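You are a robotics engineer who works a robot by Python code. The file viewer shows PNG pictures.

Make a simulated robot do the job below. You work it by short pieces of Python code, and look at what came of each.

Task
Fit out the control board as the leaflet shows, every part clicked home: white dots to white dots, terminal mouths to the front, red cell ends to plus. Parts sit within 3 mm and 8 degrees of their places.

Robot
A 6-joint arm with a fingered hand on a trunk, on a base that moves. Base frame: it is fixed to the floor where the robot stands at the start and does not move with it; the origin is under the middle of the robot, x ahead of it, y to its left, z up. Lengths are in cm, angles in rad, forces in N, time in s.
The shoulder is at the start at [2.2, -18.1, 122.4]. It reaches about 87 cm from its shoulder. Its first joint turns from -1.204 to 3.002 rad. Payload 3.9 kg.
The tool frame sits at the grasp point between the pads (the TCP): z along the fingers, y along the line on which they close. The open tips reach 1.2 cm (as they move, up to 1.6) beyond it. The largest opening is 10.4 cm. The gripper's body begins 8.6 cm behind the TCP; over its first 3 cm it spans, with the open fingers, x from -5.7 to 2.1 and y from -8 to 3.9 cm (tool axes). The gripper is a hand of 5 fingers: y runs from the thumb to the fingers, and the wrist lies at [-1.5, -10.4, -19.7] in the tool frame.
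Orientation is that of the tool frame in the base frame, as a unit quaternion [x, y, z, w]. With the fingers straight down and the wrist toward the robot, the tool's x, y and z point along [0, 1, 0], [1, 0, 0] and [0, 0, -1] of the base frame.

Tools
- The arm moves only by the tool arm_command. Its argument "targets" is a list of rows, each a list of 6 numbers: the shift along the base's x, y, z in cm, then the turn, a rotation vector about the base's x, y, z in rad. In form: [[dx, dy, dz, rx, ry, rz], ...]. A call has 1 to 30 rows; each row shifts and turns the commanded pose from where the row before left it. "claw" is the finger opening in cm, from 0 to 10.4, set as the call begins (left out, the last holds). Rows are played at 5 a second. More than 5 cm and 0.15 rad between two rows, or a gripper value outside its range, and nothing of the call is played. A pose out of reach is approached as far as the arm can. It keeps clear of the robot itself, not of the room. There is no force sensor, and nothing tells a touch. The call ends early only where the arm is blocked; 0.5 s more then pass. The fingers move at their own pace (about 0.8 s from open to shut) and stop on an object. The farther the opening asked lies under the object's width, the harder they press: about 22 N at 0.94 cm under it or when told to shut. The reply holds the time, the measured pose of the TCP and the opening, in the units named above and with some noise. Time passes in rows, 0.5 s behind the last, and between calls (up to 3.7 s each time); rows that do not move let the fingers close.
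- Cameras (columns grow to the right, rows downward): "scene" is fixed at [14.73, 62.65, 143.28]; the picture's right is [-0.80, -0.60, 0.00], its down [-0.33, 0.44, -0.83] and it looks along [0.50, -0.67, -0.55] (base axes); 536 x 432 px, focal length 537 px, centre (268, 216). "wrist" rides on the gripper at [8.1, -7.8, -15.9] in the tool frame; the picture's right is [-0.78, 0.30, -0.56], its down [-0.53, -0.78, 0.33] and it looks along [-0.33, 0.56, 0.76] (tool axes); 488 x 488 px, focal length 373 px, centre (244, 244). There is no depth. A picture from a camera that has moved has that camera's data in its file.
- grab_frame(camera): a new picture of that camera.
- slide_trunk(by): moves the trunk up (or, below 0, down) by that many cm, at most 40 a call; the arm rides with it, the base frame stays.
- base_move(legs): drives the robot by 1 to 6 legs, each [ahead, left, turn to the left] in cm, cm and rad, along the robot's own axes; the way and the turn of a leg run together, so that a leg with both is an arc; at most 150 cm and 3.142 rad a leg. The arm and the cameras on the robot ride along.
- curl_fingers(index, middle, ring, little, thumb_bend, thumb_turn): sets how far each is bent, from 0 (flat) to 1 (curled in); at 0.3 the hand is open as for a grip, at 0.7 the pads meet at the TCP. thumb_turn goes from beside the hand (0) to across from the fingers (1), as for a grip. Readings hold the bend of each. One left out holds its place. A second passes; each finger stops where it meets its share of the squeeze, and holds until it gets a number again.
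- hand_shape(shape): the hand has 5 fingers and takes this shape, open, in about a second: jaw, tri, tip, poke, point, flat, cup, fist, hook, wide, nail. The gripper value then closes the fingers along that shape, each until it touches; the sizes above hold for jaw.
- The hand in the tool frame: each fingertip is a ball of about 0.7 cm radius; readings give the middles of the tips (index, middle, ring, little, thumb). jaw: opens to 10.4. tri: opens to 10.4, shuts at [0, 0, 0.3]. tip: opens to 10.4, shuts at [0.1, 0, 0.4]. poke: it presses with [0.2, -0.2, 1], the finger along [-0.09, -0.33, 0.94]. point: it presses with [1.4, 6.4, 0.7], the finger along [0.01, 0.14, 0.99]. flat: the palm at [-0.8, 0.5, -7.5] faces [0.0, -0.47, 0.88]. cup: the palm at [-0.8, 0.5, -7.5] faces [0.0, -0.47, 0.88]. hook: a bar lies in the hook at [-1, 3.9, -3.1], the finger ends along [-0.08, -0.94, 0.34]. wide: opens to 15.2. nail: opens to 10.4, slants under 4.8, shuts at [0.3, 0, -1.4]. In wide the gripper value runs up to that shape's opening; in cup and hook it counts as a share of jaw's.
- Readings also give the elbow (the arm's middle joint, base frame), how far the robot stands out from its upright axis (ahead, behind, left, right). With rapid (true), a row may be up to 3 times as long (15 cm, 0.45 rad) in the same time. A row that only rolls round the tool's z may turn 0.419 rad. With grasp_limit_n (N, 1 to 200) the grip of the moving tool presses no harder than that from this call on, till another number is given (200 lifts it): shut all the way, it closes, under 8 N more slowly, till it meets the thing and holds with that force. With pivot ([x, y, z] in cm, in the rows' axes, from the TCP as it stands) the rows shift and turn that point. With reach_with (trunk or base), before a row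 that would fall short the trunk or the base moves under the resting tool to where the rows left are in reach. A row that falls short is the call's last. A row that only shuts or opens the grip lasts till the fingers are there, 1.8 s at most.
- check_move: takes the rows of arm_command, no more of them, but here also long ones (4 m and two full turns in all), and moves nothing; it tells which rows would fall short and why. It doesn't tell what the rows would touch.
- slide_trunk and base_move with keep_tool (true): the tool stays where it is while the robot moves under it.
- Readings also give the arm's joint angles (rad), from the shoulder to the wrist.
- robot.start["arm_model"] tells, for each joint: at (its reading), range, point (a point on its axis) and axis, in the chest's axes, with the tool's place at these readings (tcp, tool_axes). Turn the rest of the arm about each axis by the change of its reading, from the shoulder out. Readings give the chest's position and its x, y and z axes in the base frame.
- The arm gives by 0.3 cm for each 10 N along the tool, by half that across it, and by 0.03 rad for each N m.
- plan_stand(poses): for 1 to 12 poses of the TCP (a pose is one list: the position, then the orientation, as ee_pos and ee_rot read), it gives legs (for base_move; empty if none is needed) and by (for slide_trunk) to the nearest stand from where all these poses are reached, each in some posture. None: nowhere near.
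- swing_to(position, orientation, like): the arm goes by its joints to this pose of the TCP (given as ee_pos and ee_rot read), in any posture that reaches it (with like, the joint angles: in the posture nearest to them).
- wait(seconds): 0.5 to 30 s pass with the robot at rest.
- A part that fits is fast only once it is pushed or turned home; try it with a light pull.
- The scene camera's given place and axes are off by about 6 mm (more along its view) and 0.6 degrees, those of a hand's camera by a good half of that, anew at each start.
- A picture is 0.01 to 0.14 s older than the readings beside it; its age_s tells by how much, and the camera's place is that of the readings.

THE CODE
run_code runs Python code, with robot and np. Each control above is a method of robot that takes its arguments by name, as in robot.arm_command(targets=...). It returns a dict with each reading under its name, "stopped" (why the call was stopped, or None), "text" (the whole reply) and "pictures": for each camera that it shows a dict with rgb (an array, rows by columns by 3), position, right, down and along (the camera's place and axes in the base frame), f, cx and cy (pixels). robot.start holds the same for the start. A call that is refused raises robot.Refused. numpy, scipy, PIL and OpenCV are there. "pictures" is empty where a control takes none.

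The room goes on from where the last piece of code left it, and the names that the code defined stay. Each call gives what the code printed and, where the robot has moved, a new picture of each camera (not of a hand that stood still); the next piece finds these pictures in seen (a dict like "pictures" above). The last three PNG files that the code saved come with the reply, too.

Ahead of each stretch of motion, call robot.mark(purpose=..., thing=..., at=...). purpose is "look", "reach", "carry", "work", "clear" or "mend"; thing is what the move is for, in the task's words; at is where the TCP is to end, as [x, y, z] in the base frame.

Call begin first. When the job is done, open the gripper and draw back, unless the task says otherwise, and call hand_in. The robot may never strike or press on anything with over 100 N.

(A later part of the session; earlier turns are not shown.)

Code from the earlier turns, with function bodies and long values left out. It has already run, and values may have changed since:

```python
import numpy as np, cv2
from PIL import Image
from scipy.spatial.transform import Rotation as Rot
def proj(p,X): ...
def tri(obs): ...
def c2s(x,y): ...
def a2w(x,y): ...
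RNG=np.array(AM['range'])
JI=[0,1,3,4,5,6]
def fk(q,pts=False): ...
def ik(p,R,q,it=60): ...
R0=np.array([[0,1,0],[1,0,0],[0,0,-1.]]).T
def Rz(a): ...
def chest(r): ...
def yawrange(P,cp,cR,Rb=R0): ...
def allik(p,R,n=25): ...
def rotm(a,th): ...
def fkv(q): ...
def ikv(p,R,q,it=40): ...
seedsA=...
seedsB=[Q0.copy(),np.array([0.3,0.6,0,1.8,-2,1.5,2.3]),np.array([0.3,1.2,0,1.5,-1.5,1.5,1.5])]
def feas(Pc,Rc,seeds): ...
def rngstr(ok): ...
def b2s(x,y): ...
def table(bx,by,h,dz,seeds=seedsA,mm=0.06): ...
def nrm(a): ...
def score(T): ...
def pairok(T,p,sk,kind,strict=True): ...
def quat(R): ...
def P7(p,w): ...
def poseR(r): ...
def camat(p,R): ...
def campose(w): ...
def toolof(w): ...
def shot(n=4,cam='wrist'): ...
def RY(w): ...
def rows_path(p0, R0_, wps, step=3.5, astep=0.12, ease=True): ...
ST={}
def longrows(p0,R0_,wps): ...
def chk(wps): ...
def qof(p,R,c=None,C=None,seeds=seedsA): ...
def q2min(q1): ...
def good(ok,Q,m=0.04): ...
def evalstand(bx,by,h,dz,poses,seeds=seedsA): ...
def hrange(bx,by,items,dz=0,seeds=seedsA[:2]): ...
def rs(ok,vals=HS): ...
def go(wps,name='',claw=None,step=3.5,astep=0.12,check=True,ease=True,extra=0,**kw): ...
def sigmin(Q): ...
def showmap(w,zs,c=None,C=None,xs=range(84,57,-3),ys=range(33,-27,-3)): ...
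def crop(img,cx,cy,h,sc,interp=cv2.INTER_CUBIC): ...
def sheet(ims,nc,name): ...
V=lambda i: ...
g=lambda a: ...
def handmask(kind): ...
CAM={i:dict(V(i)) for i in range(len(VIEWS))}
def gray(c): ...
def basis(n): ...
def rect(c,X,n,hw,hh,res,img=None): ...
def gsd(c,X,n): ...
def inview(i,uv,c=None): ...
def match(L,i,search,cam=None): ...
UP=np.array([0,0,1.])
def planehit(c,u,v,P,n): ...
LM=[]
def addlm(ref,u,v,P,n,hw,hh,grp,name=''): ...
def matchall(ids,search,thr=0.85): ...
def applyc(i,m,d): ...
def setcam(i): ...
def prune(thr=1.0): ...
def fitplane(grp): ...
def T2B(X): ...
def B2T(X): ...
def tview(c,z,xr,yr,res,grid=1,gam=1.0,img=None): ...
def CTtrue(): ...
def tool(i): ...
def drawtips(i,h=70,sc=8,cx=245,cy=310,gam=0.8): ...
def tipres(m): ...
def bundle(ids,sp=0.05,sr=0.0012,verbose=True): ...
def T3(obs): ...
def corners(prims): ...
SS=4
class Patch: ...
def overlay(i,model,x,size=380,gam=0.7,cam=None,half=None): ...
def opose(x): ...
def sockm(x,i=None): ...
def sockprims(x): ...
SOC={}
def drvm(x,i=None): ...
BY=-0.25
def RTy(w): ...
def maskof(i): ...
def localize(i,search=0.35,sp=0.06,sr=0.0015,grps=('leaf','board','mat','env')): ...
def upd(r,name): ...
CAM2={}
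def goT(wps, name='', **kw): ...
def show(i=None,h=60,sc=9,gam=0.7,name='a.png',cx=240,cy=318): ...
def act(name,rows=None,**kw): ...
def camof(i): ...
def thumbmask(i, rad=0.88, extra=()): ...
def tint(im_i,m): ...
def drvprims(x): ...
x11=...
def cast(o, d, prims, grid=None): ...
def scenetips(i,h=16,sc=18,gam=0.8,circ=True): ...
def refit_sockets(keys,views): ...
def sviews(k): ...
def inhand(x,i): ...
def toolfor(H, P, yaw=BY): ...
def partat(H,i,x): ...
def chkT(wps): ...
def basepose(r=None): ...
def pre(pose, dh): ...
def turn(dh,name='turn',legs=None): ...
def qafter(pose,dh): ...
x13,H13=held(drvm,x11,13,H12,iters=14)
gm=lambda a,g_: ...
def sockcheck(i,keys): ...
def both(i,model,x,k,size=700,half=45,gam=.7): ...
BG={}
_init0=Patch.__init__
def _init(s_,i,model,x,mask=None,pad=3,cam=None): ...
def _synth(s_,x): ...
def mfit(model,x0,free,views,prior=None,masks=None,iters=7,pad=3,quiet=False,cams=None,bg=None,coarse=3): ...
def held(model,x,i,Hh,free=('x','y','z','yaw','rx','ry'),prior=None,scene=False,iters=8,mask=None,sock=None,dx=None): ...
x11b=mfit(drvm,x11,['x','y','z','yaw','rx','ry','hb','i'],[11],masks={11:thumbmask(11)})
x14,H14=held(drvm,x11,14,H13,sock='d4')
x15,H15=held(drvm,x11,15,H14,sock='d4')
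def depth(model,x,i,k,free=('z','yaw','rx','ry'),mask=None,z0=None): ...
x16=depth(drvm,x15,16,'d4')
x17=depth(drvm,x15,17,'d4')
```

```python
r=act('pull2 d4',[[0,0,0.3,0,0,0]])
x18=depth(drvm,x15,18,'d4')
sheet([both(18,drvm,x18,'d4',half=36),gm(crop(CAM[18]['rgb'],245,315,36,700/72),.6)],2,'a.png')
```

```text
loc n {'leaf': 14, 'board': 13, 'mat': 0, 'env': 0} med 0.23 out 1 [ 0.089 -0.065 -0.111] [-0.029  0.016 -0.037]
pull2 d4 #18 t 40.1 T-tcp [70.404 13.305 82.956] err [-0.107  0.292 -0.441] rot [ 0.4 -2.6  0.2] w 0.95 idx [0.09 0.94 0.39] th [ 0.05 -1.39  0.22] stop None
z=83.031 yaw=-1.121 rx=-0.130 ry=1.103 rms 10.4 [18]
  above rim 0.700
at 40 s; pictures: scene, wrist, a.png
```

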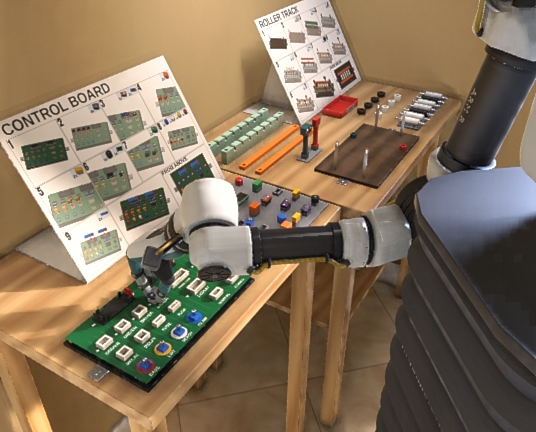

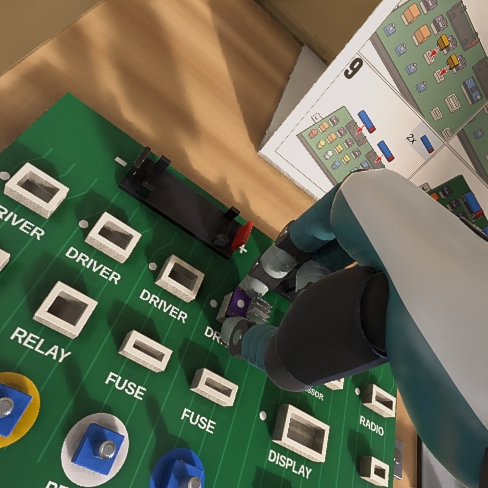

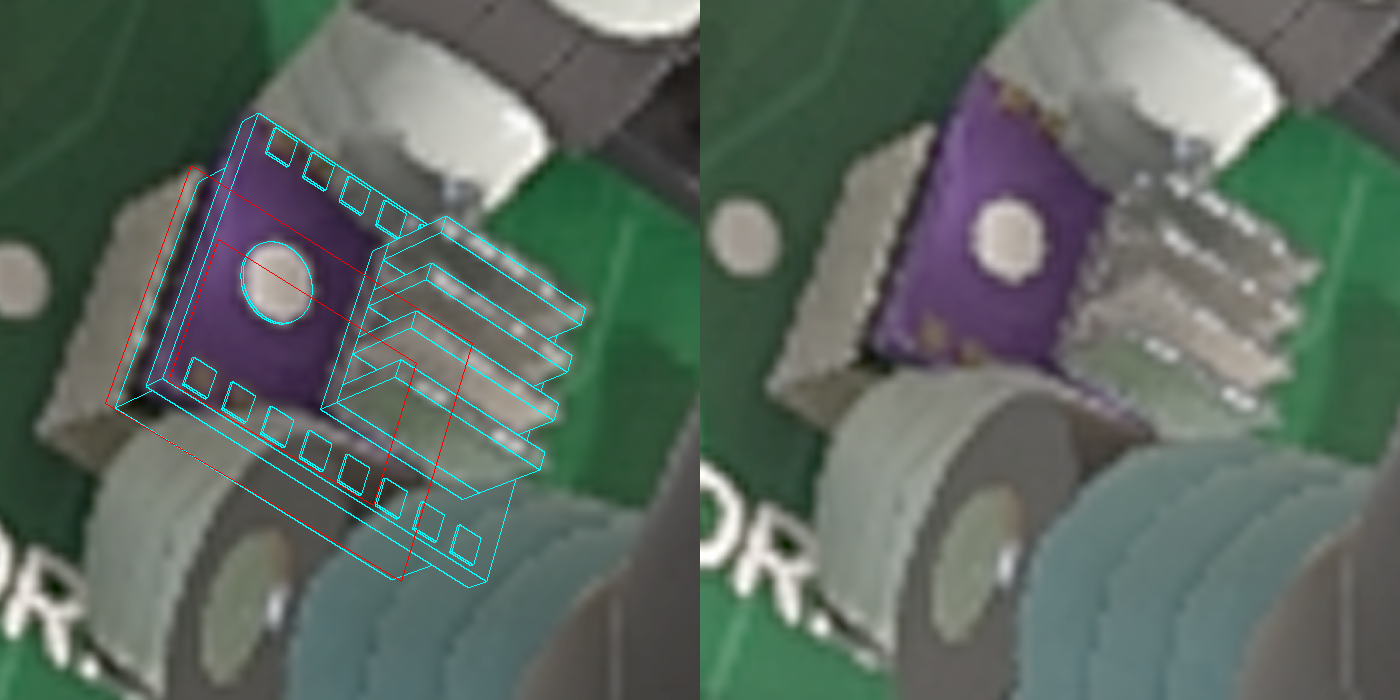

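```python
for L in LM:
    if L['name']=='dA':
        for i in range(10,40):L['obs'].pop(i,None)
        L['gone']=True
# more landmarks: pot shafts' rings and labels seen close up, mat items
bundle(list(CAM),sp=0.09,sr=0.0012,verbose=False);prune(0.7);bundle(list(CAM),sp=0.09,sr=0.0012)
def syncS():
    for k,c in CAM2.items():
        for kk in('position','right','down','along'):c[kk]=CAM['S'][kk]
syncS()
PL,NL=fitplane('leaf');PB,_=fitplane('board')
def hm(i):
    m=maskof(i).copy()
    if not isinstance(i,str) and i>9:cv2.circle(m,(245,310),32,1,-1)
    return m
for k in SOC:
    print(k,end=' ');vs=sviews(k)+([13,14] if k not in('d4','proc') else [])
    SOC[k]=mfit(sockm,dict(SOC[k],yaw=BY),['x','y','z']+(['a','b'] if k in('radio',) else []),vs,iters=4,coarse=0,masks={i:hm(i) for i in vs})
Image.fromarray(np.vstack([tview(CAM[11],81.85,(58,72),(-31,-11),0.025,gam=0.7),tview(CAM[2],81.85,(58,70),(-25,-5),0.025,gam=0.7)])).save('a.png')
Image.fromarray(tview(CAM[12],81.55,(58,80),(-12,18),0.025,gam=0.8)).save('b.png')
```

```text
it 4 mount [-0.289  0.174 -0.331] [ 0.118 -0.434 -0.131] sd [0.049 0.055 0.075] [0.051 0.062 0.053] extra [array([-0.024,  0.872,  0.137, -0.165,  1.192, -0.454])]
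it 1 mount [-0.289  0.174 -0.331] [ 0.119 -0.434 -0.131] sd [0.049 0.055 0.075] [0.051 0.062 0.053] extra [array([-0.024,  0.873,  0.137, -0.165,  1.193, -0.453])]
0 7 med 0.07 out 0 [-0.023 -0.036 -0.008] [-0.021  0.01  -0.009]
1 40 med 0.06 out 0 [ 0.014  0.014 -0.036] [-0.044  0.018 -0.043]
2 111 med 0.07 out 0 [0.002 0.093 0.044] [-0.047 -0.053  0.001]
3 74 med 0.03 out 0 [0.052 0.04  0.046] [-0.054 -0.057  0.03 ]
4 76 med 0.04 out 0 [ 0.018 -0.033 -0.028] [ 0.034  0.014 -0.019]
5 2 med 0.08 out 0 [-0.082 -0.023 -0.   ] [-0.009  0.035  0.01 ]
6 25 med 0.04 out 0 [-0.04  -0.032 -0.023] [ 0.013  0.066 -0.094]
7 70 med 0.04 out 0 [-0.065 -0.13  -0.012] [0.003 0.041 0.032]
8 43 med 0.05 out 0 [-0.099  0.045  0.132] [ 0.019 -0.034 -0.015]
S 121 med 0.10 out 0 [-0.006 -0.548 -0.763] [0.249 0.474 0.065]
9 14 med 0.04 out 0 [ 0.079  0.03  -0.099] [0.    0.029 0.006]
10 13 med 0.04 out 0 [ 0.07   0.025 -0.097] [0.023 0.025 0.006]
11 24 med 0.04 out 0 [-0.062 -0.07   0.007] [0.026 0.035 0.08 ]
12 64 med 0.04 out 0 [ 0.017  0.028 -0.058] [ 0.054 -0.012 -0.011]
13 30 med 0.03 out 0 [ 0.043  0.019 -0.003] [-0.012 -0.032  0.003]
14 25 med 0.02 out 0 [ 0.086  0.015 -0.05 ] [0.01  0.002 0.014]
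15 26 med 0.03 out 0 [-0.117 -0.044  0.176] [ 0.011 -0.003  0.03 ]
16 25 med 0.02 out 0 [0.086 0.146 0.068] [-0.005 -0.036 -0.004]
17 26 med 0.03 out 0 [-0.043  0.043  0.055] [-0.015 -0.055  0.046]
18 26 med 0.03 out 0 [ 0.064 -0.121 -0.101] [-0.005  0.037 -0.029]
leaf [88.778  3.304 88.457] [-0.862 -0.088  0.5  ] rms 0.008605865601028061 101 111
board [64.301 21.393 81.589] [-0.002 -0.001  1.   ] rms 0.016464534317518632 24 24
d1 x=70.414 y=24.597 z=82.362 rms 11.1 [6, 'S', 3, 4, 13, 14]
d2 x=70.395 y=20.801 z=82.369 rms 11.0 [6, 'S', 3, 4, 13, 14]
d3 x=70.376 y=17.003 z=82.359 rms 12.0 [6, 'S', 3, 4, 13, 14]
d4 x=70.368 y=13.216 z=82.352 rms 10.6 [6, 'S', 3, 4]
proc x=70.343 y=7.504 z=82.325 rms 10.8 [6, 'S']
r1 x=66.412 y=24.628 z=82.372 rms 9.7 [6, 'S', 3, 4, 13, 14]
r2 x=66.394 y=20.819 z=82.361 rms 11.0 [6, 'S', 3, 4, 13, 14]
f1 x=66.371 y=17.018 z=82.347 rms 10.2 [6, 'S', 3, 4, 13, 14]
f2 x=66.350 y=13.215 z=82.363 rms 10.0 [6, 'S', 3, 4, 13, 14]
disp x=66.326 y=7.527 z=82.344 rms 11.7 [6, 'S', 4, 13, 14]
buzz x=66.303 y=1.835 z=82.364 rms 9.6 [6, 'S', 2, 13, 14]
t1 x=62.327 y=7.254 z=82.344 rms 9.5 [6, 'S', 3, 4]
t2 x=62.309 y=2.649 z=82.348 rms 9.7 [6, 'S', 3]
radio x=70.292 y=1.819 z=82.365 a=0.290 b=0.790 rms 11.7 [6, 'S', 2, 13, 14]
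at 40 s; pictures: a.png, b.png
```

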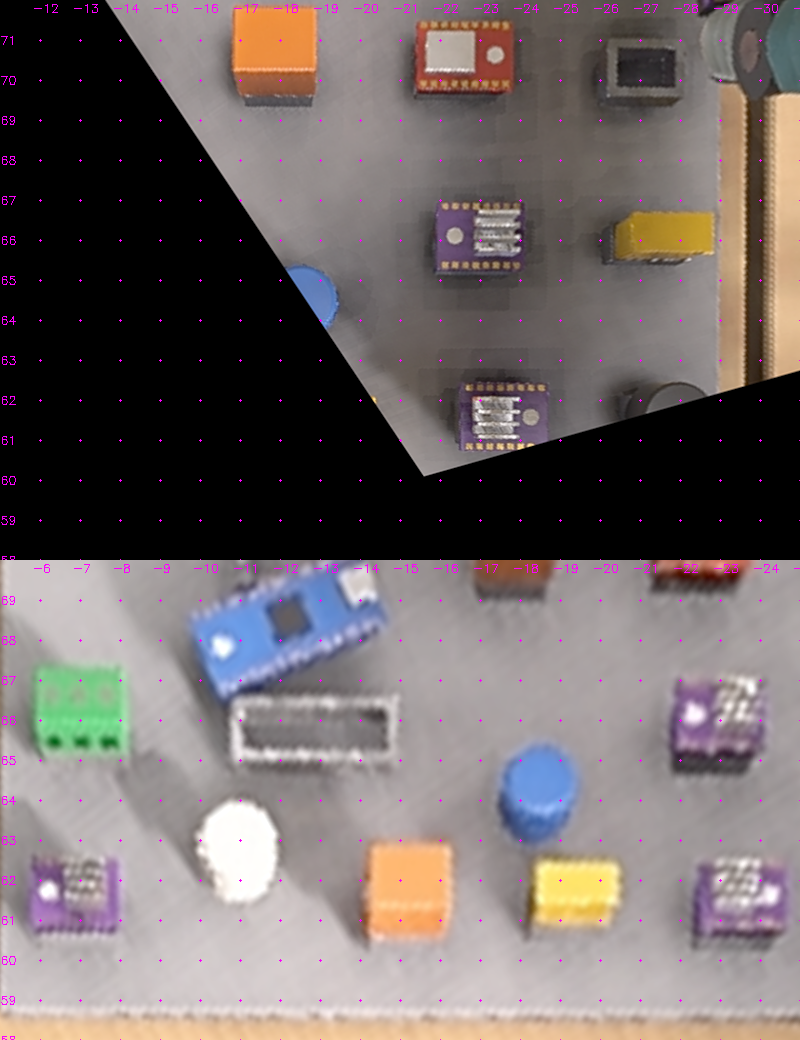

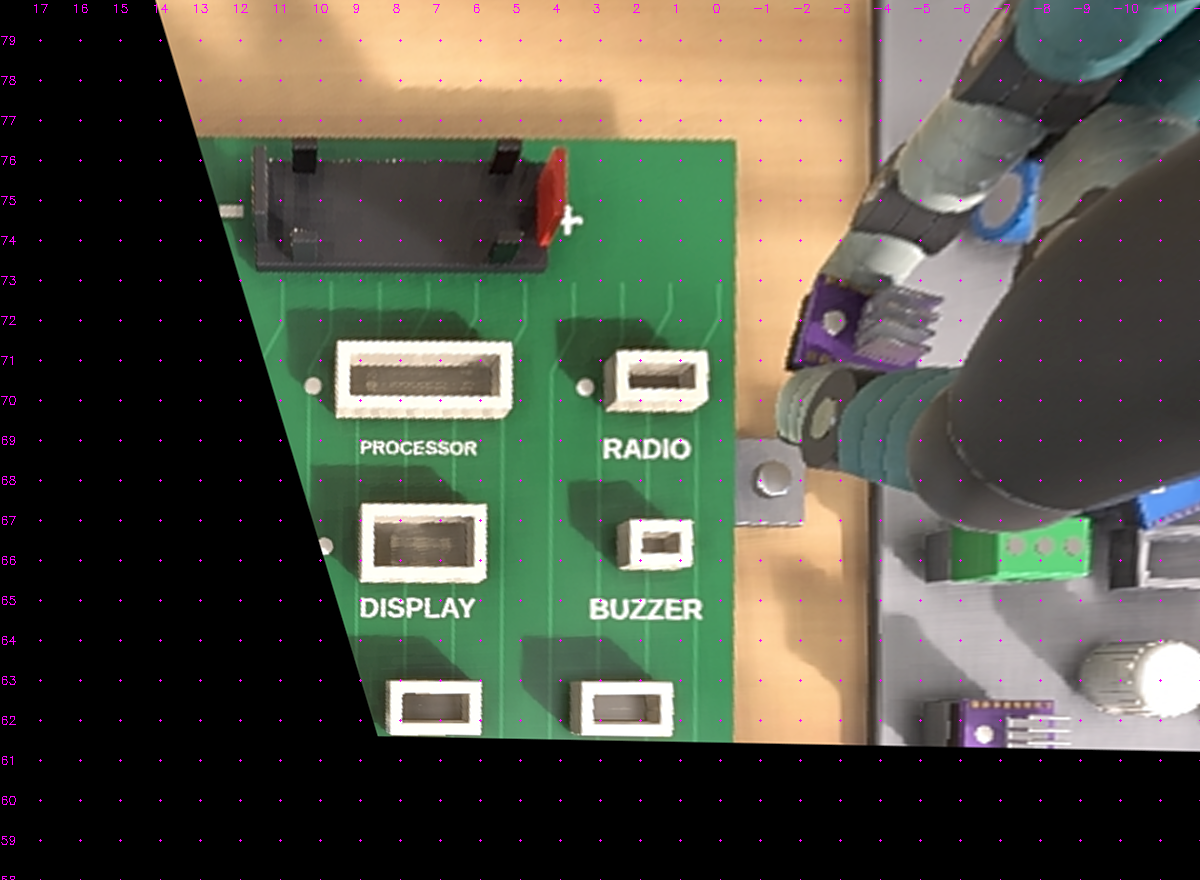

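```python
def chest_at(h,r=None):
    r=r or ST['r'];c0,h0=basepose(r);c,C=chest(r);D=Rz(h-h0);return c0+D@(c-c0),D@C
def scanh(P,w,seeds=seedsA,hs=range(-10,111,5),zs=(0,4)):
    out=[]
    for h in hs:
        c,C=chest_at(np.radians(h));R=RTy(w) if np.isscalar(w) else w
        ok,Q=feas(np.array([C.T@(T2B(np.array(P)+[0,0,z])-c) for z in zs]),np.tile(C.T@R,(len(zs),1,1)),seeds)
        if ok.all():
            mg=np.minimum(Q-RNG[:,0],RNG[:,1]-Q)[:,JI].min();bm=(Q[:,1]-q2min(Q[:,0])).min();sg=sigmin(Q).min()
            if mg>0.02 and bm>0.02:out.append('%d(s%d,m%d)'%(h,sg*100,min(mg,bm)*100))
    return ' '.join(out)
for k,P in dict(d1=[70.4,24.6,83],d2=[70.4,20.8,83],d3=[70.4,17,83],radio=[70.3,1.8,83],c1=[74.8,18.6,83.2],c2=[74.7,7.9,83.2]).items():
    print(k,'A180',scanh(P,180));print(k,'B180',scanh(P,180,seedsB));print(k,'A0',scanh(P,0))
for k,P in dict(dC=[61.6,-23.6,82],dB=[66.2,-23,82],dD=[61.7,-7,82],radio=[70.6,-22.6,82],cB=[79.3,-17.3,81.6]).items():
    print(k,'A0',scanh(P,0));print(k,'A180',scanh(P,180));print(k,'B180',scanh(P,180,seedsB))
```

```text
d1 A180 75(s14,m5) 80(s16,m16) 85(s17,m29) 90(s15,m43) 95(s11,m53) 100(s6,m17)
d1 B180 70(s2,m8) 75(s11,m15) 80(s14,m20) 85(s15,m27) 90(s15,m37) 95(s13,m45) 100(s8,m30)
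d1 A0 45(s38,m4) 50(s40,m10) 55(s42,m16) 60(s43,m21) 65(s43,m25) 70(s39,m34) 75(s34,m45) 80(s27,m56) 85(s18,m54)
d2 A180 75(s17,m11) 80(s18,m24) 85(s16,m38) 90(s12,m54) 95(s6,m22)
d2 B180 65(s6,m10) 70(s13,m11) 75(s15,m16) 80(s16,m24) 85(s16,m34) 90(s14,m43) 95(s9,m36)
d2 A0 45(s40,m7) 50(s41,m13) 55(s43,m18) 60(s43,m22) 65(s39,m32) 70(s34,m42) 75(s28,m54) 80(s19,m55) 85(s4,m21)
d3 A180 70(s17,m5) 75(s18,m19) 80(s17,m32) 85(s13,m48) 90(s7,m30)
d3 B180 60(s8,m7) 65(s14,m8) 70(s16,m12) 75(s17,m20) 80(s17,m30) 85(s15,m39) 90(s10,m44)
d3 A0 40(s40,m4) 45(s41,m10) 50(s43,m16) 55(s43,m20) 60(s40,m30) 65(s35,m41) 70(s28,m52) 75(s20,m56) 80(s7,m26)
radio A180 60(s18,m3) 65(s18,m18) 70(s15,m33) 75(s9,m43)
radio B180 55(s16,m3) 60(s18,m10) 65(s18,m19) 70(s17,m30) 75(s12,m41)
radio A0 20(s40,m3) 25(s41,m10) 30(s42,m16) 35(s43,m20) 40(s41,m28) 45(s37,m39) 50(s31,m50) 55(s23,m59) 60(s12,m36)
c1 A180 75(s3,m6) 80(s9,m16) 85(s11,m26) 90(s11,m38) 95(s10,m47) 100(s9,m19)
c1 B180 85(s6,m20) 90(s8,m28) 95(s8,m33) 100(s8,m32) 105(s8,m9)
c1 A0 35(s34,m4) 40(s37,m12) 45(s39,m21) 50(s41,m26) 55(s43,m32) 60(s42,m36) 65(s38,m45) 70(s31,m56) 75(s23,m68) 80(s10,m39)
c2 A180 70(s10,m9) 75(s12,m21) 80(s13,m33) 85(s10,m44) 90(s8,m16)
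c2 B180 70(s6,m14) 75(s9,m21) 80(s10,m29) 85(s10,m35) 90(s8,m30) 95(s7,m3)
c2 A0 25(s36,m6) 30(s39,m15) 35(s41,m21) 40(s42,m27) 45(s43,m33) 50(s41,m38) 55(s36,m49) 60(s28,m60) 65(s19,m57)
dC A0 -10(s42,m14) -5(s43,m22) 0(s43,m28) 5(s42,m34) 10(s41,m37) 15(s39,m48) 20(s33,m59) 25(s23,m65) 30(s11,m39)
dC A180 40(s18,m2) 45(s16,m17) 50(s12,m24) 55(s5,m15)
dC B180 35(s18,m3) 40(s19,m11) 45(s18,m22) 50(s15,m33) 55(s10,m36)
dB A0 -10(s34,m11) -5(s37,m20) 0(s40,m28) 5(s40,m36) 10(s40,m42) 15(s39,m46) 20(s37,m53) 25(s31,m64) 30(s22,m67) 35(s9,m37)
dB A180 50(s12,m7) 55(s12,m11) 60(s10,m11)
dB B180 40(s4,m8) 45(s9,m13) 50(s11,m20) 55(s11,m31) 60(s11,m38) 65(s10,m25) 70(s9,m3)
dD A0 20(s41,m7) 25(s40,m17) 30(s37,m26) 35(s33,m36) 40(s27,m47) 45(s20,m42) 50(s11,m19)
dD A180 50(s23,m8) 55(s18,m26) 60(s11,m47)
dD B180 45(s27,m3) 50(s26,m14) 55(s22,m28) 60(s16,m42) 65(s4,m17)
radio A0 -10(s20,m9) -5(s26,m17) 0(s31,m25) 5(s34,m34) 10(s36,m44) 15(s36,m51) 20(s35,m56) 25(s33,m59) 30(s29,m70) 35(s19,m66) 40(s7,m33)
radio A180 
radio B180 
cB A0 10(s14,m30) 15(s21,m39) 20(s26,m48) 25(s28,m58) 30(s29,m66) 35(s29,m69) 40(s27,m72) 45(s21,m78) 50(s12,m49) 55(s1,m7)
cB A180 
cB B180
at 40 s; pictures: none, as the robot has not moved
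```

```python
def holdprims(x):
    P=[('box',(-x['a'],-x['b'],0),(x['a'],x['b'],x['t']),'base')]
    for sy,nm in((1,'neg'),(-1,'red')):
        y0,y1=sorted((sy*x['e0'],sy*x['e1']));P.append(('box',(-x['ea'],y0,x['t']),(x['ea'],y1,x['eh']),nm))
        for sx in(1,-1):
            x0,x1=sorted((sx*x['c0'],sx*x['c1']));P.append(('box',(x0,sy*x['cy']-x['cw'],x['t']),(x1,sy*x['cy']+x['cw'],x['ch']),'clip%d%d_'%(sx,sy)))
    return P
def holdm(x,i=None):return (*opose(x),holdprims(x))
H0=dict(x=74.6,y=7.95,z=81.59,yaw=BY,a=1.35,b=3.6,t=.2,e0=3.35,e1=3.55,ea=1.0,eh=1.5,c0=.98,c1=1.2,cy=2.5,cw=.3,ch=1.3)
fr_=['x','y','a','b','t','e0','e1','ea','eh','c0','c1','cy','cw','ch']
HC2=mfit(holdm,H0,fr_,[6,12,'S',7],masks={12:hm(12)},iters=6)
HC1=mfit(holdm,dict(HC2,x=HC2['x']+.05,y=18.55),fr_,[6,13,14,4,'S'],masks={13:hm(13),14:hm(14)},iters=6)
sheet([overlay(6,holdm,HC2,560,.5),overlay(12,holdm,HC2,560,.5),overlay(14,holdm,HC1,560,.5),overlay('S',holdm,HC1,560,.5)],2,'a.png')
DRV=dict(x11,plug=0,nest=0,rx=0,ry=0,yaw=0)
dB=mfit(drvm,dict(DRV,x=66.15,y=-23.0,z=81.88,nest=1),['x','y','z','yaw'],[8,9,11],iters=3)
dC=mfit(drvm,dict(DRV,x=61.6,y=-23.6,z=dB['z'],yaw=180,nest=1),['x','y','yaw'],[9,11,2,0],iters=3)
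dD=mfit(drvm,dict(DRV,x=61.7,y=-6.85,z=dB['z'],nest=1),['x','y','yaw'],[12,2,'S'],iters=3)
```

```text
x=74.470 y=8.005 a=1.577 b=3.731 t=0.486 e0=3.306 e1=3.617 ea=0.792 eh=1.621 c0=0.752 c1=1.455 cy=2.357 cw=0.434 ch=1.917 rms 9.9 [6, 12, 'S', 7]
x=74.578 y=18.555 a=1.629 b=3.815 t=0.444 e0=3.496 e1=3.777 ea=0.850 eh=1.661 c0=0.524 c1=1.216 cy=2.483 cw=0.538 ch=1.895 rms 9.8 [6, 13, 14, 4, 'S']
x=66.081 y=-23.003 z=81.939 yaw=-0.263 rms 11.2 [8, 9, 11]
x=61.575 y=-23.615 yaw=179.632 rms 11.9 [9, 11, 2, 0]
x=61.658 y=-6.893 yaw=-0.680 rms 11.4 [12, 2, 'S']
at 40 s; pictures: a.png
```

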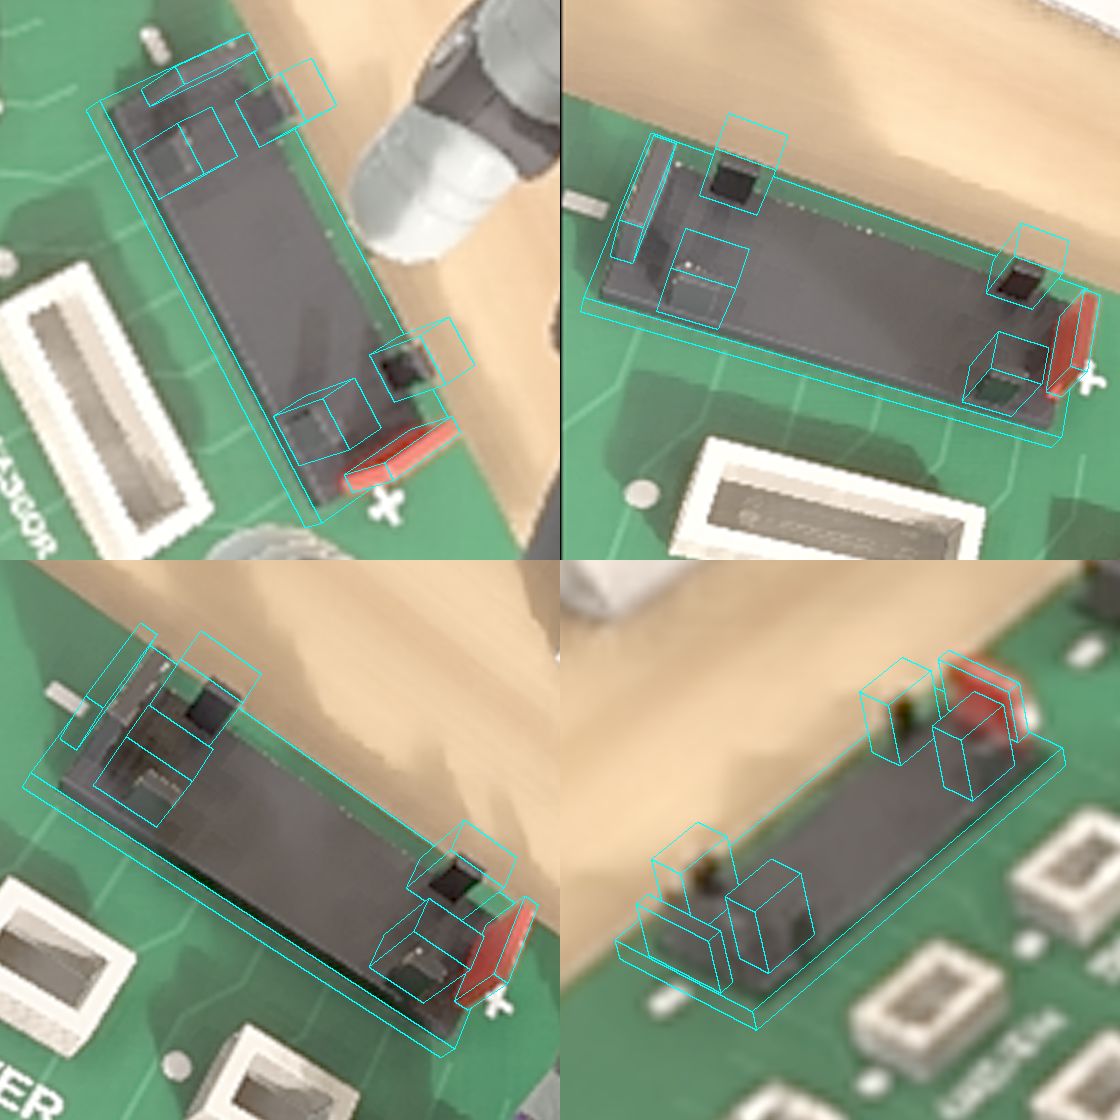

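```python
def simpath(wps,step=3.5,astep=0.14,dh=0,p0=None,q0=None,verbose=True):
    P0,Ra=(ST['p'],ST['R']) if p0 is None else p0
    rows=rows_path(P0,Ra,[(T2B(p),RTy(w) if np.isscalar(w) else w) for p,w in wps],step,astep)
    c,C=chest_at(basepose()[1]+dh);q=np.array(ST['r']['joint angles']) if q0 is None else q0;p=P0.copy();R=Ra.copy();Q=[q]
    for row in rows:
        p=p+row[:3];R=Rot.from_rotvec(row[3:]).as_matrix()@R
        q,e=ik(C.T@(p-c),C.T@R,q)
        if e>2e-3:print('IK fail at',B2T(p),q[JI]);return None
        Q.append(q)
    Q=np.array(Q);mg=np.minimum(Q-RNG[:,0],RNG[:,1]-Q)[:,JI].min()
    if verbose:print('rows',len(rows),'sig %.2f'%sigmin(Q).min(),'lim %.2f'%mg,'body %.2f'%(Q[:,1]-q2min(Q[:,0])).min(),'maxstep %.2f'%np.abs(np.diff(Q,axis=0)).max(),'end',Q[-1][JI])
    return Q
def grasp_pose(x,w,dz,off=(0.03,0.08)):
    R=RTy(w);return B2T(T2B([x['x'],x['y'],x['z']+dz])-R@np.array([off[0],off[1],0])),R
GP=grasp_pose(dC,180+BY,0.15);p=B2T(ST['p'])
for mid in([([67,0,88],70),([63,-15,87],140)],[([66,3,88],70),([61,-12,87],140)],[([69,0,87],70),([64,-15,86.5],140)]):
    wp=[(p+[0,0,3],ST['R'])]+mid+[(GP[0]+[0,0,3.2],GP[1]),GP]
    simpath(wp);print(chkT(wp))
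```

```text
rows 26 sig 0.15 lim 0.18 body 0.11 maxstep 0.29 end [-0.141  0.945  1.196  1.25  -1.826 -2.785]
None
rows 26 sig 0.16 lim 0.18 body 0.11 maxstep 0.24 end [-0.141  0.945  1.196  1.25  -1.826 -2.785]
None
rows 26 sig 0.17 lim 0.18 body 0.11 maxstep 0.24 end [-0.141  0.945  1.196  1.25  -1.826 -2.785]
None
at 40 s; pictures: scene, wrist
```

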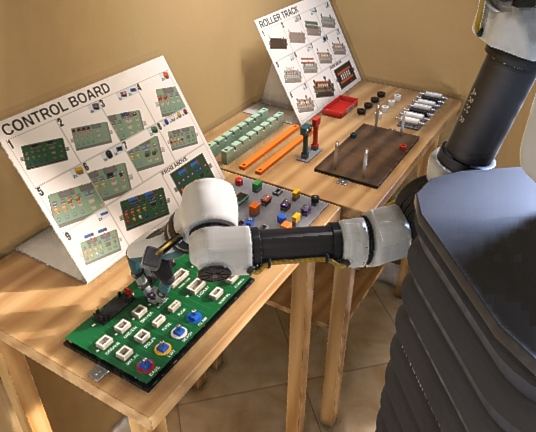

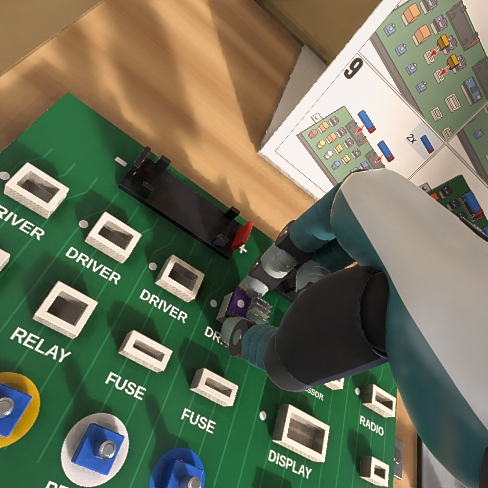

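```python
print('teal',T3([('S',306,126),(0,301,135)]),'red',T3([('S',316,118),(0,326,153)]))
def release(name,claw=2.4,dz=2.5,thing='driver'):
    robot.mark(purpose='clear',thing=thing,at=(ST['p']+[0,0,dz]).tolist())
    return act(name,[[0.]*6,[0,0,dz*.35,0,0,0],[0,0,dz*.65,0,0,0]],claw=claw)
r=release('clear d4')
y=depth(drvm,x15,ST['i'],'d4',free=('x','y','z','yaw','rx','ry'))
show(sc=6,h=70)
```

```text
teal (array([ 72.924, -45.177,  88.636]), [array([0.7, 1.8]), array([ 2.2, -2.2])]) red (array([ 72.953, -50.471,  88.705]), [array([0.6, 1.7]), array([ 2.1, -1.9])])
  loc n {'leaf': 13, 'board': 11, 'mat': 0, 'env': 0} med 0.04 out 0 [-0.067 -0.093  0.045] [-0.018  0.054  0.03 ]
clear d4 #19 t 41.9 T-tcp [70.257 13.273 85.932] err [-0.254  0.259  0.035] rot [ 0.5  -2.84  0.22] w 2.55 idx [0.03 2.02 0.4 ] th [ 0.03 -1.93  0.28] stop None
x=70.222 y=13.350 z=83.229 yaw=1.301 rx=0.532 ry=1.486 rms 14.3 [19]
  above rim 0.877
at 42 s; pictures: scene, wrist, a.png
```

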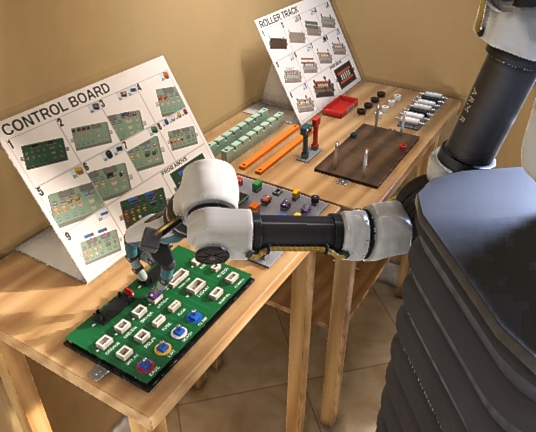

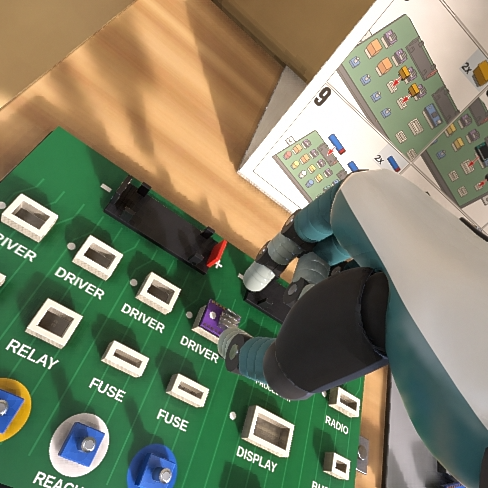

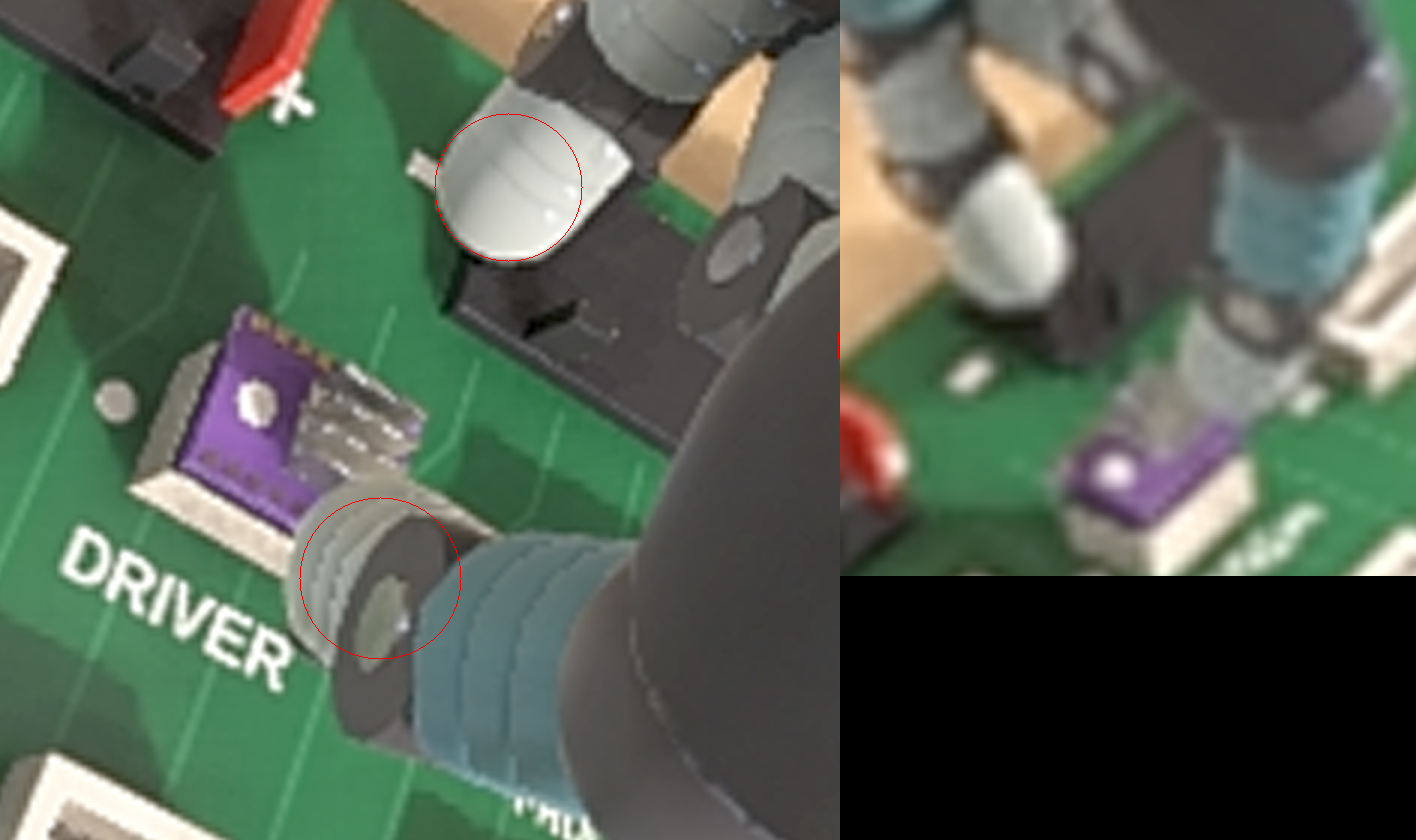

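```python
for L in LM:
    if L['name']=='dA':L['gone']=True
robot.mark(purpose='reach',thing='driver',at=T2B(GP[0]).tolist())
wp=[([69,0,87],70),([64,-15,86.5],140),(GP[0]+[0,0,3.0],GP[1])]
r=goT(wp,'over dC',claw=3.0,astep=0.145)
i=ST['i']
y=mfit(drvm,dC,['x','y','yaw'],[i],masks={i:thumbmask(i)},iters=4)
show(sc=6,h=70)
```

```text
no landmarks
over dC #20 t 47.1 T-tcp [ 61.703 -23.85   84.959] err [-0.206 -0.005 -0.095] rot [  0.17  -0.46 179.81] w 2.98 idx [0.02 2.16 0.43] th [ 0.05 -2.31  0.39] stop None
x=61.399 y=-23.862 yaw=180.106 rms 9.5 [20]
at 47 s; pictures: scene, wrist, a.png
```

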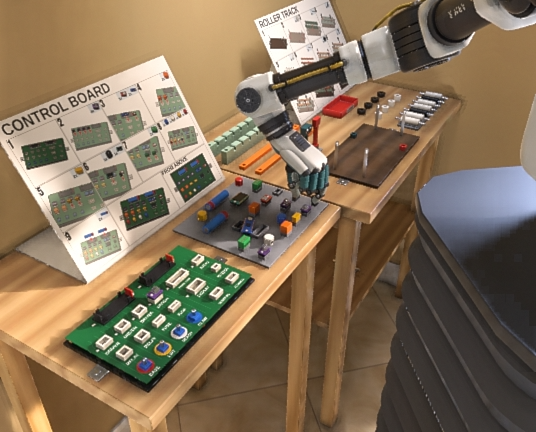

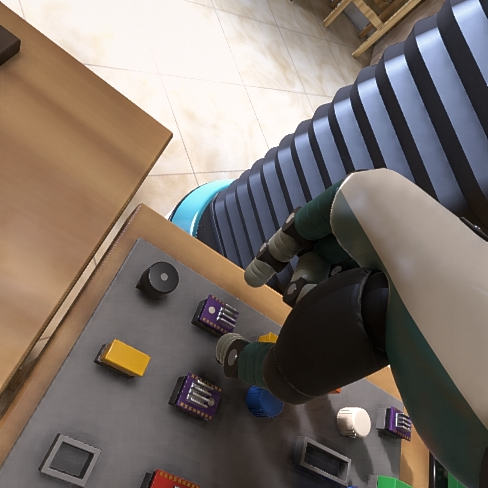

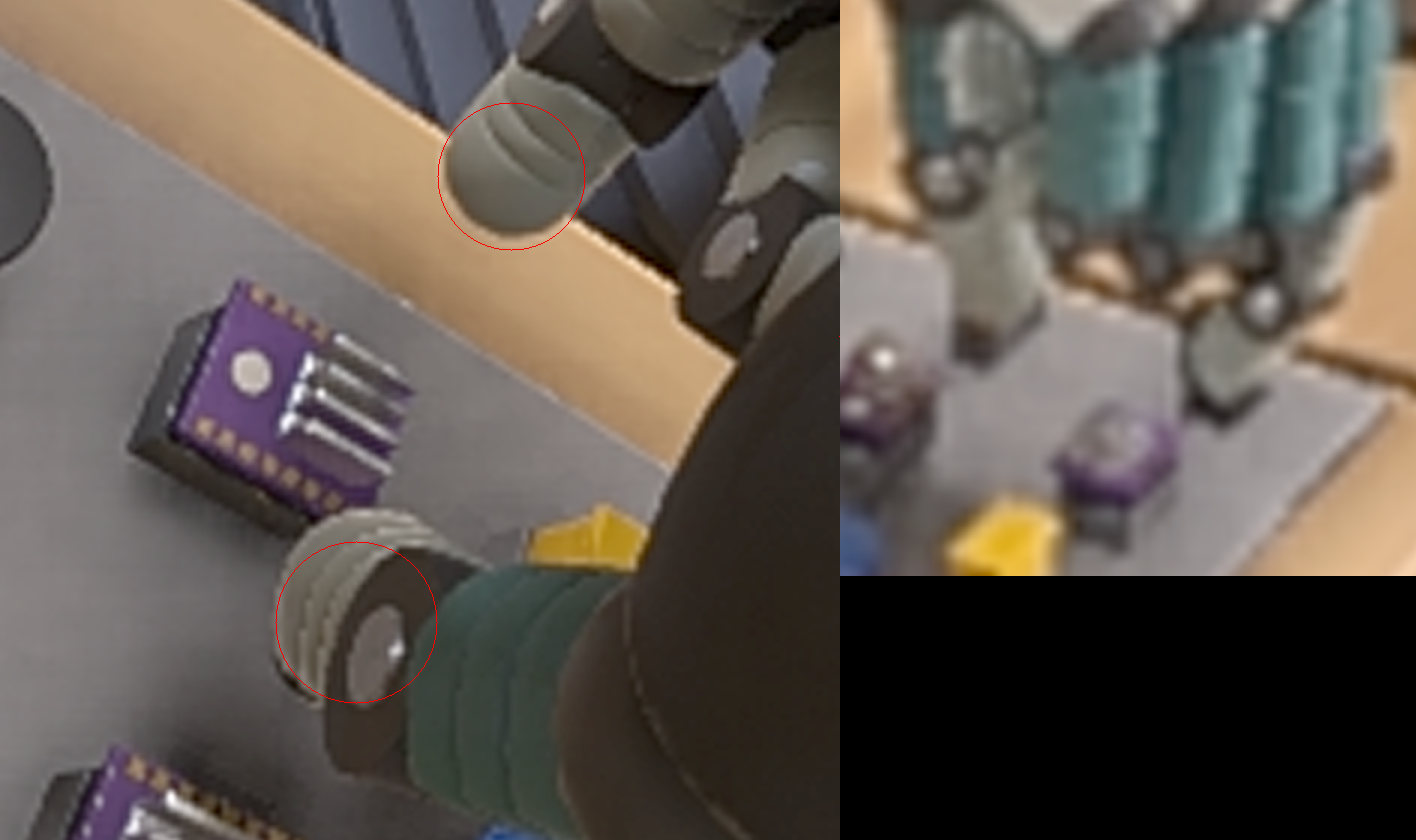

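```python
def addT(ref,P,hw,hh,name,grp='mat'):
    uv=proj(CAM[ref],T2B(P));addlm(ref,uv[0],uv[1],[0,0,P[2]],UP,hw,hh,grp,name);return LM[-1]
def matchlm(Ls,ids,search,thr=0.85):
    for L in Ls:
        for i in ids:
            if i==L['ref']:L['obs'][i]=L['uv'];continue
            m=match(L,i,search)
            if m and m[1]>thr:L['obs'][i]=m[0]
        print(L['name'],list(L['obs']))
n0=len(LM)
addT(20,[y['x'],y['y']-0.65,81.94],.34,.4,'dC')
addlm(20,161,277,[0,0,82.45],UP,.45,.45,'mat','buzz')
addlm(20,71,459,[0,0,81.2],UP,.95,.72,'mat','nestA')
addlm(20,137,238,[0,0,80.45],UP,.7,.7,'mat','matFR')
addlm(20,322,461,[0,0,81.2],UP,2.0,.75,'mat','nestP')
addlm(20,124,358,[0,0,82.6],UP,1.15,.55,'mat','fA')
matchlm(LM[n0:],[0,1,2,'S',7,8,9,10,11,12,20],0.55)
matchlm([L for L in LM[:n0] if L['name']=='dB'],[20],0.55)
for L in LM[n0:]:
    if L['name']=='nestA':
        for i_ in(0,1,2,'S',7,8,9,10):L['obs'].pop(i_,None)
bundle(list(CAM),sp=0.09,sr=0.0012);syncS()
for L in LM:
    if L['grp']=='mat':print(L['name'],B2T(L['X']),{i_:round(float(np.linalg.norm(proj(CAM[i_],L['X'])-u)),2) for i_,u in L['obs'].items()})
```

```text
dC [0, 1, 20]
buzz [20]
nestA [20]
matFR [20]
nestP [20]
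fA [0, 1, 2, 20]
dB [0, 1, 2, 8, 9, 10, 11]
it 9 mount [-0.262  0.258 -0.312] [ 0.113 -0.421 -0.125] sd [0.046 0.045 0.065] [0.05  0.061 0.052] extra [array([-0.39 , -0.139, -0.183, -1.095,  0.952, -1.042])]
0 9 med 0.07 out 0 [-0.022 -0.041 -0.001] [-0.029  0.016 -0.008]
1 42 med 0.05 out 0 [-0.001  0.004 -0.03 ] [-0.043  0.015 -0.043]
2 112 med 0.07 out 0 [-0.01   0.095  0.049] [-0.047 -0.055 -0.004]
3 74 med 0.03 out 0 [0.051 0.026 0.072] [-0.053 -0.063  0.023]
4 76 med 0.04 out 0 [ 0.019 -0.047 -0.001] [ 0.035  0.008 -0.027]
5 2 med 0.09 out 0 [-0.098 -0.019  0.001] [-0.008  0.041  0.009]
6 25 med 0.05 out 0 [-0.081 -0.021 -0.032] [ 0.014  0.076 -0.097]
7 70 med 0.04 out 0 [-0.081 -0.127 -0.014] [0.    0.046 0.03 ]
8 43 med 0.05 out 0 [-0.096  0.033  0.129] [ 0.019 -0.033 -0.017]
S 121 med 0.09 out 0 [-0.047 -0.58  -0.797] [0.239 0.468 0.047]
9 14 med 0.04 out 0 [ 0.081  0.018 -0.105] [-0.002  0.03   0.004]
10 13 med 0.04 out 0 [ 0.072  0.013 -0.103] [0.021 0.026 0.004]
11 24 med 0.04 out 0 [-0.06  -0.081  0.003] [0.024 0.036 0.078]
12 64 med 0.04 out 0 [ 0.044  0.017 -0.066] [ 0.052 -0.017 -0.017]
13 30 med 0.03 out 0 [ 0.055  0.026 -0.014] [-0.014 -0.037 -0.001]
14 25 med 0.02 out 0 [ 0.095  0.023 -0.062] [ 0.008 -0.003  0.008]
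15 26 med 0.03 out 0 [-0.109 -0.036  0.163] [ 0.01  -0.008  0.025]
16 25 med 0.03 out 0 [0.095 0.154 0.055] [-0.007 -0.042 -0.009]
17 26 med 0.03 out 0 [-0.034  0.051  0.042] [-0.017 -0.06   0.04 ]
18 26 med 0.03 out 0 [ 0.072 -0.113 -0.115] [-0.007  0.032 -0.035]
19 24 med 0.03 out 0 [-0.062 -0.095  0.037] [0.007 0.047 0.035]
20 2 med 0.02 out 0 [0.071 0.132 0.004] [ 0.024 -0.014 -0.006]
dA [ 70.526 -26.831  81.923] {0: 0.05, 1: 0.03, 2: 0.08, 7: 0.03, 8: 0.05, 9: 0.03}
dB [ 66.049 -22.437  81.951] {0: 0.08, 1: 0.18, 2: 0.19, 8: 0.09, 9: 0.06, 10: 0.02, 11: 0.07}
radio [ 70.51  -23.433  81.952] {0: 0.19, 1: 0.08, 2: 0.24, 7: 0.09, 8: 0.28, 9: 0.06, 10: 0.05, 11: 0.03}
disp [ 75.499 -18.234  81.84 ] {0: 0.06, 1: 0.04, 2: 0.16, 8: 0.09, 9: 0.04, 10: 0.03, 11: 0.07}
proc [ 67.758 -10.612  81.81 ] {2: 0.25, 7: 0.12, 'S': 0.19}
procchip [ 68.465 -12.34   81.864] {0: 0.05, 1: 0.1, 2: 0.08, 7: 0.12, 'S': 0.26}
radiocan [ 70.509 -22.281  82.177] {7: 0.1, 8: 0.2, 9: 0.06, 10: 0.07, 11: 0.09}
tA [ 74.97  -26.301  82.713] {1: 0.14, 2: 0.04, 8: 0.13, 11: 0.57}
tB [66.114 -7.119 82.806] {2: 0.03, 7: 0.01}
dC [ 61.539 -24.305  81.923] {0: 0.04, 1: 0.03, 20: 0.01}
buzz [ 61.489 -28.166  82.45 ] {20: 4.68}
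nestA [ 70.378 -27.762  81.2  ] {20: 5.7}
matFR [ 59.209 -30.066  80.45 ] {20: 4.27}
nestP [ 66.014 -13.513  81.2  ] {20: 4.03}
fA [ 66.149 -27.793  82.527] {0: 0.09, 1: 0.04, 2: 0.06, 20: 0.03}
at 47 s; pictures: none, as the robot has not moved
```

```python
LM[:]=[L for L in LM if len(L['obs'])>=2]
def refit_all():
    for k in SOC:
        vs=sviews(k)+([13,14] if k not in('d4','proc') else [])+([12] if k in('proc','radio','disp','buzz','t1','t2') else [])
        SOC[k]=mfit(sockm,dict(SOC[k],yaw=BY),['x','y','z'],vs,iters=4,coarse=0,masks={i:hm(i) for i in vs},quiet=True)
    zr=np.mean([SOC[k]['z'] for k in SOC]);print('rim',zr,{k:(round(v['x'],3),round(v['y'],3),round(v['z'],3)) for k,v in SOC.items()})
refit_all()
ST['p'],ST['R']=tool(20)
dC=mfit(drvm,dict(dC,z=81.92),['x','y','yaw'],[20],masks={20:thumbmask(20)},iters=4)
GP=grasp_pose(dC,180+BY,0.15,off=(0.06,0.0));print(B2T(ST['p']),GP[0])
r=goT([GP],'at dC',step=1.6)
i=ST['i']
y=mfit(drvm,dC,['x','y','yaw'],[i],masks={i:thumbmask(i)},iters=4);print(inhand(y,i)[0])
show(sc=7)
```

```text
rim 82.31747412601683 {'d1': (np.float64(70.376), np.float64(24.528), np.float64(82.322)), 'd2': (np.float64(70.356), np.float64(20.73), np.float64(82.32)), 'd3': (np.float64(70.335), np.float64(16.924), np.float64(82.319)), 'd4': (np.float64(70.323), np.float64(13.135), np.float64(82.328)), 'proc': (np.float64(70.283), np.float64(7.44), np.float64(82.314)), 'r1': (np.float64(66.379), np.float64(24.558), np.float64(82.324)), 'r2': (np.float64(66.358), np.float64(20.749), np.float64(82.314)), 'f1': (np.float64(66.334), np.float64(16.944), np.float64(82.311)), 'f2': (np.float64(66.32), np.float64(13.153), np.float64(82.319)), 'disp': (np.float64(66.276), np.float64(7.455), np.float64(82.325)), 'buzz': (np.float64(66.256), np.float64(1.754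), np.float64(82.324)), 't1': (np.float64(62.284), np.float64(7.18), np.float64(82.296)), 't2': (np.float64(62.263), np.float64(2.573), np.float64(82.311)), 'radio': (np.float64(70.26), np.float64(1.74), np.float64(82.317))}
x=61.541 y=-23.653 yaw=180.426 rms 9.3 [20]
[ 61.793 -23.719  84.964] [ 61.542 -23.593  82.07 ]
  loc n {'leaf': 0, 'board': 0, 'mat': 2, 'env': 0} med 0.14 out 0 [ 0.012 -0.037  0.092] [0.011 0.048 0.047]
at dC #21 t 48.4 T-tcp [ 61.511 -23.622  82.236] err [-0.146  0.097  0.076] rot [ -0.23   0.2  179.74] w 2.98 idx [0.02 2.16 0.43] th [ 0.05 -2.31  0.39] stop None
x=61.544 y=-23.645 yaw=180.181 rms 10.0 [21]
[ 0.022 -0.032  0.316]
at 48 s; pictures: scene, wrist, a.png
```

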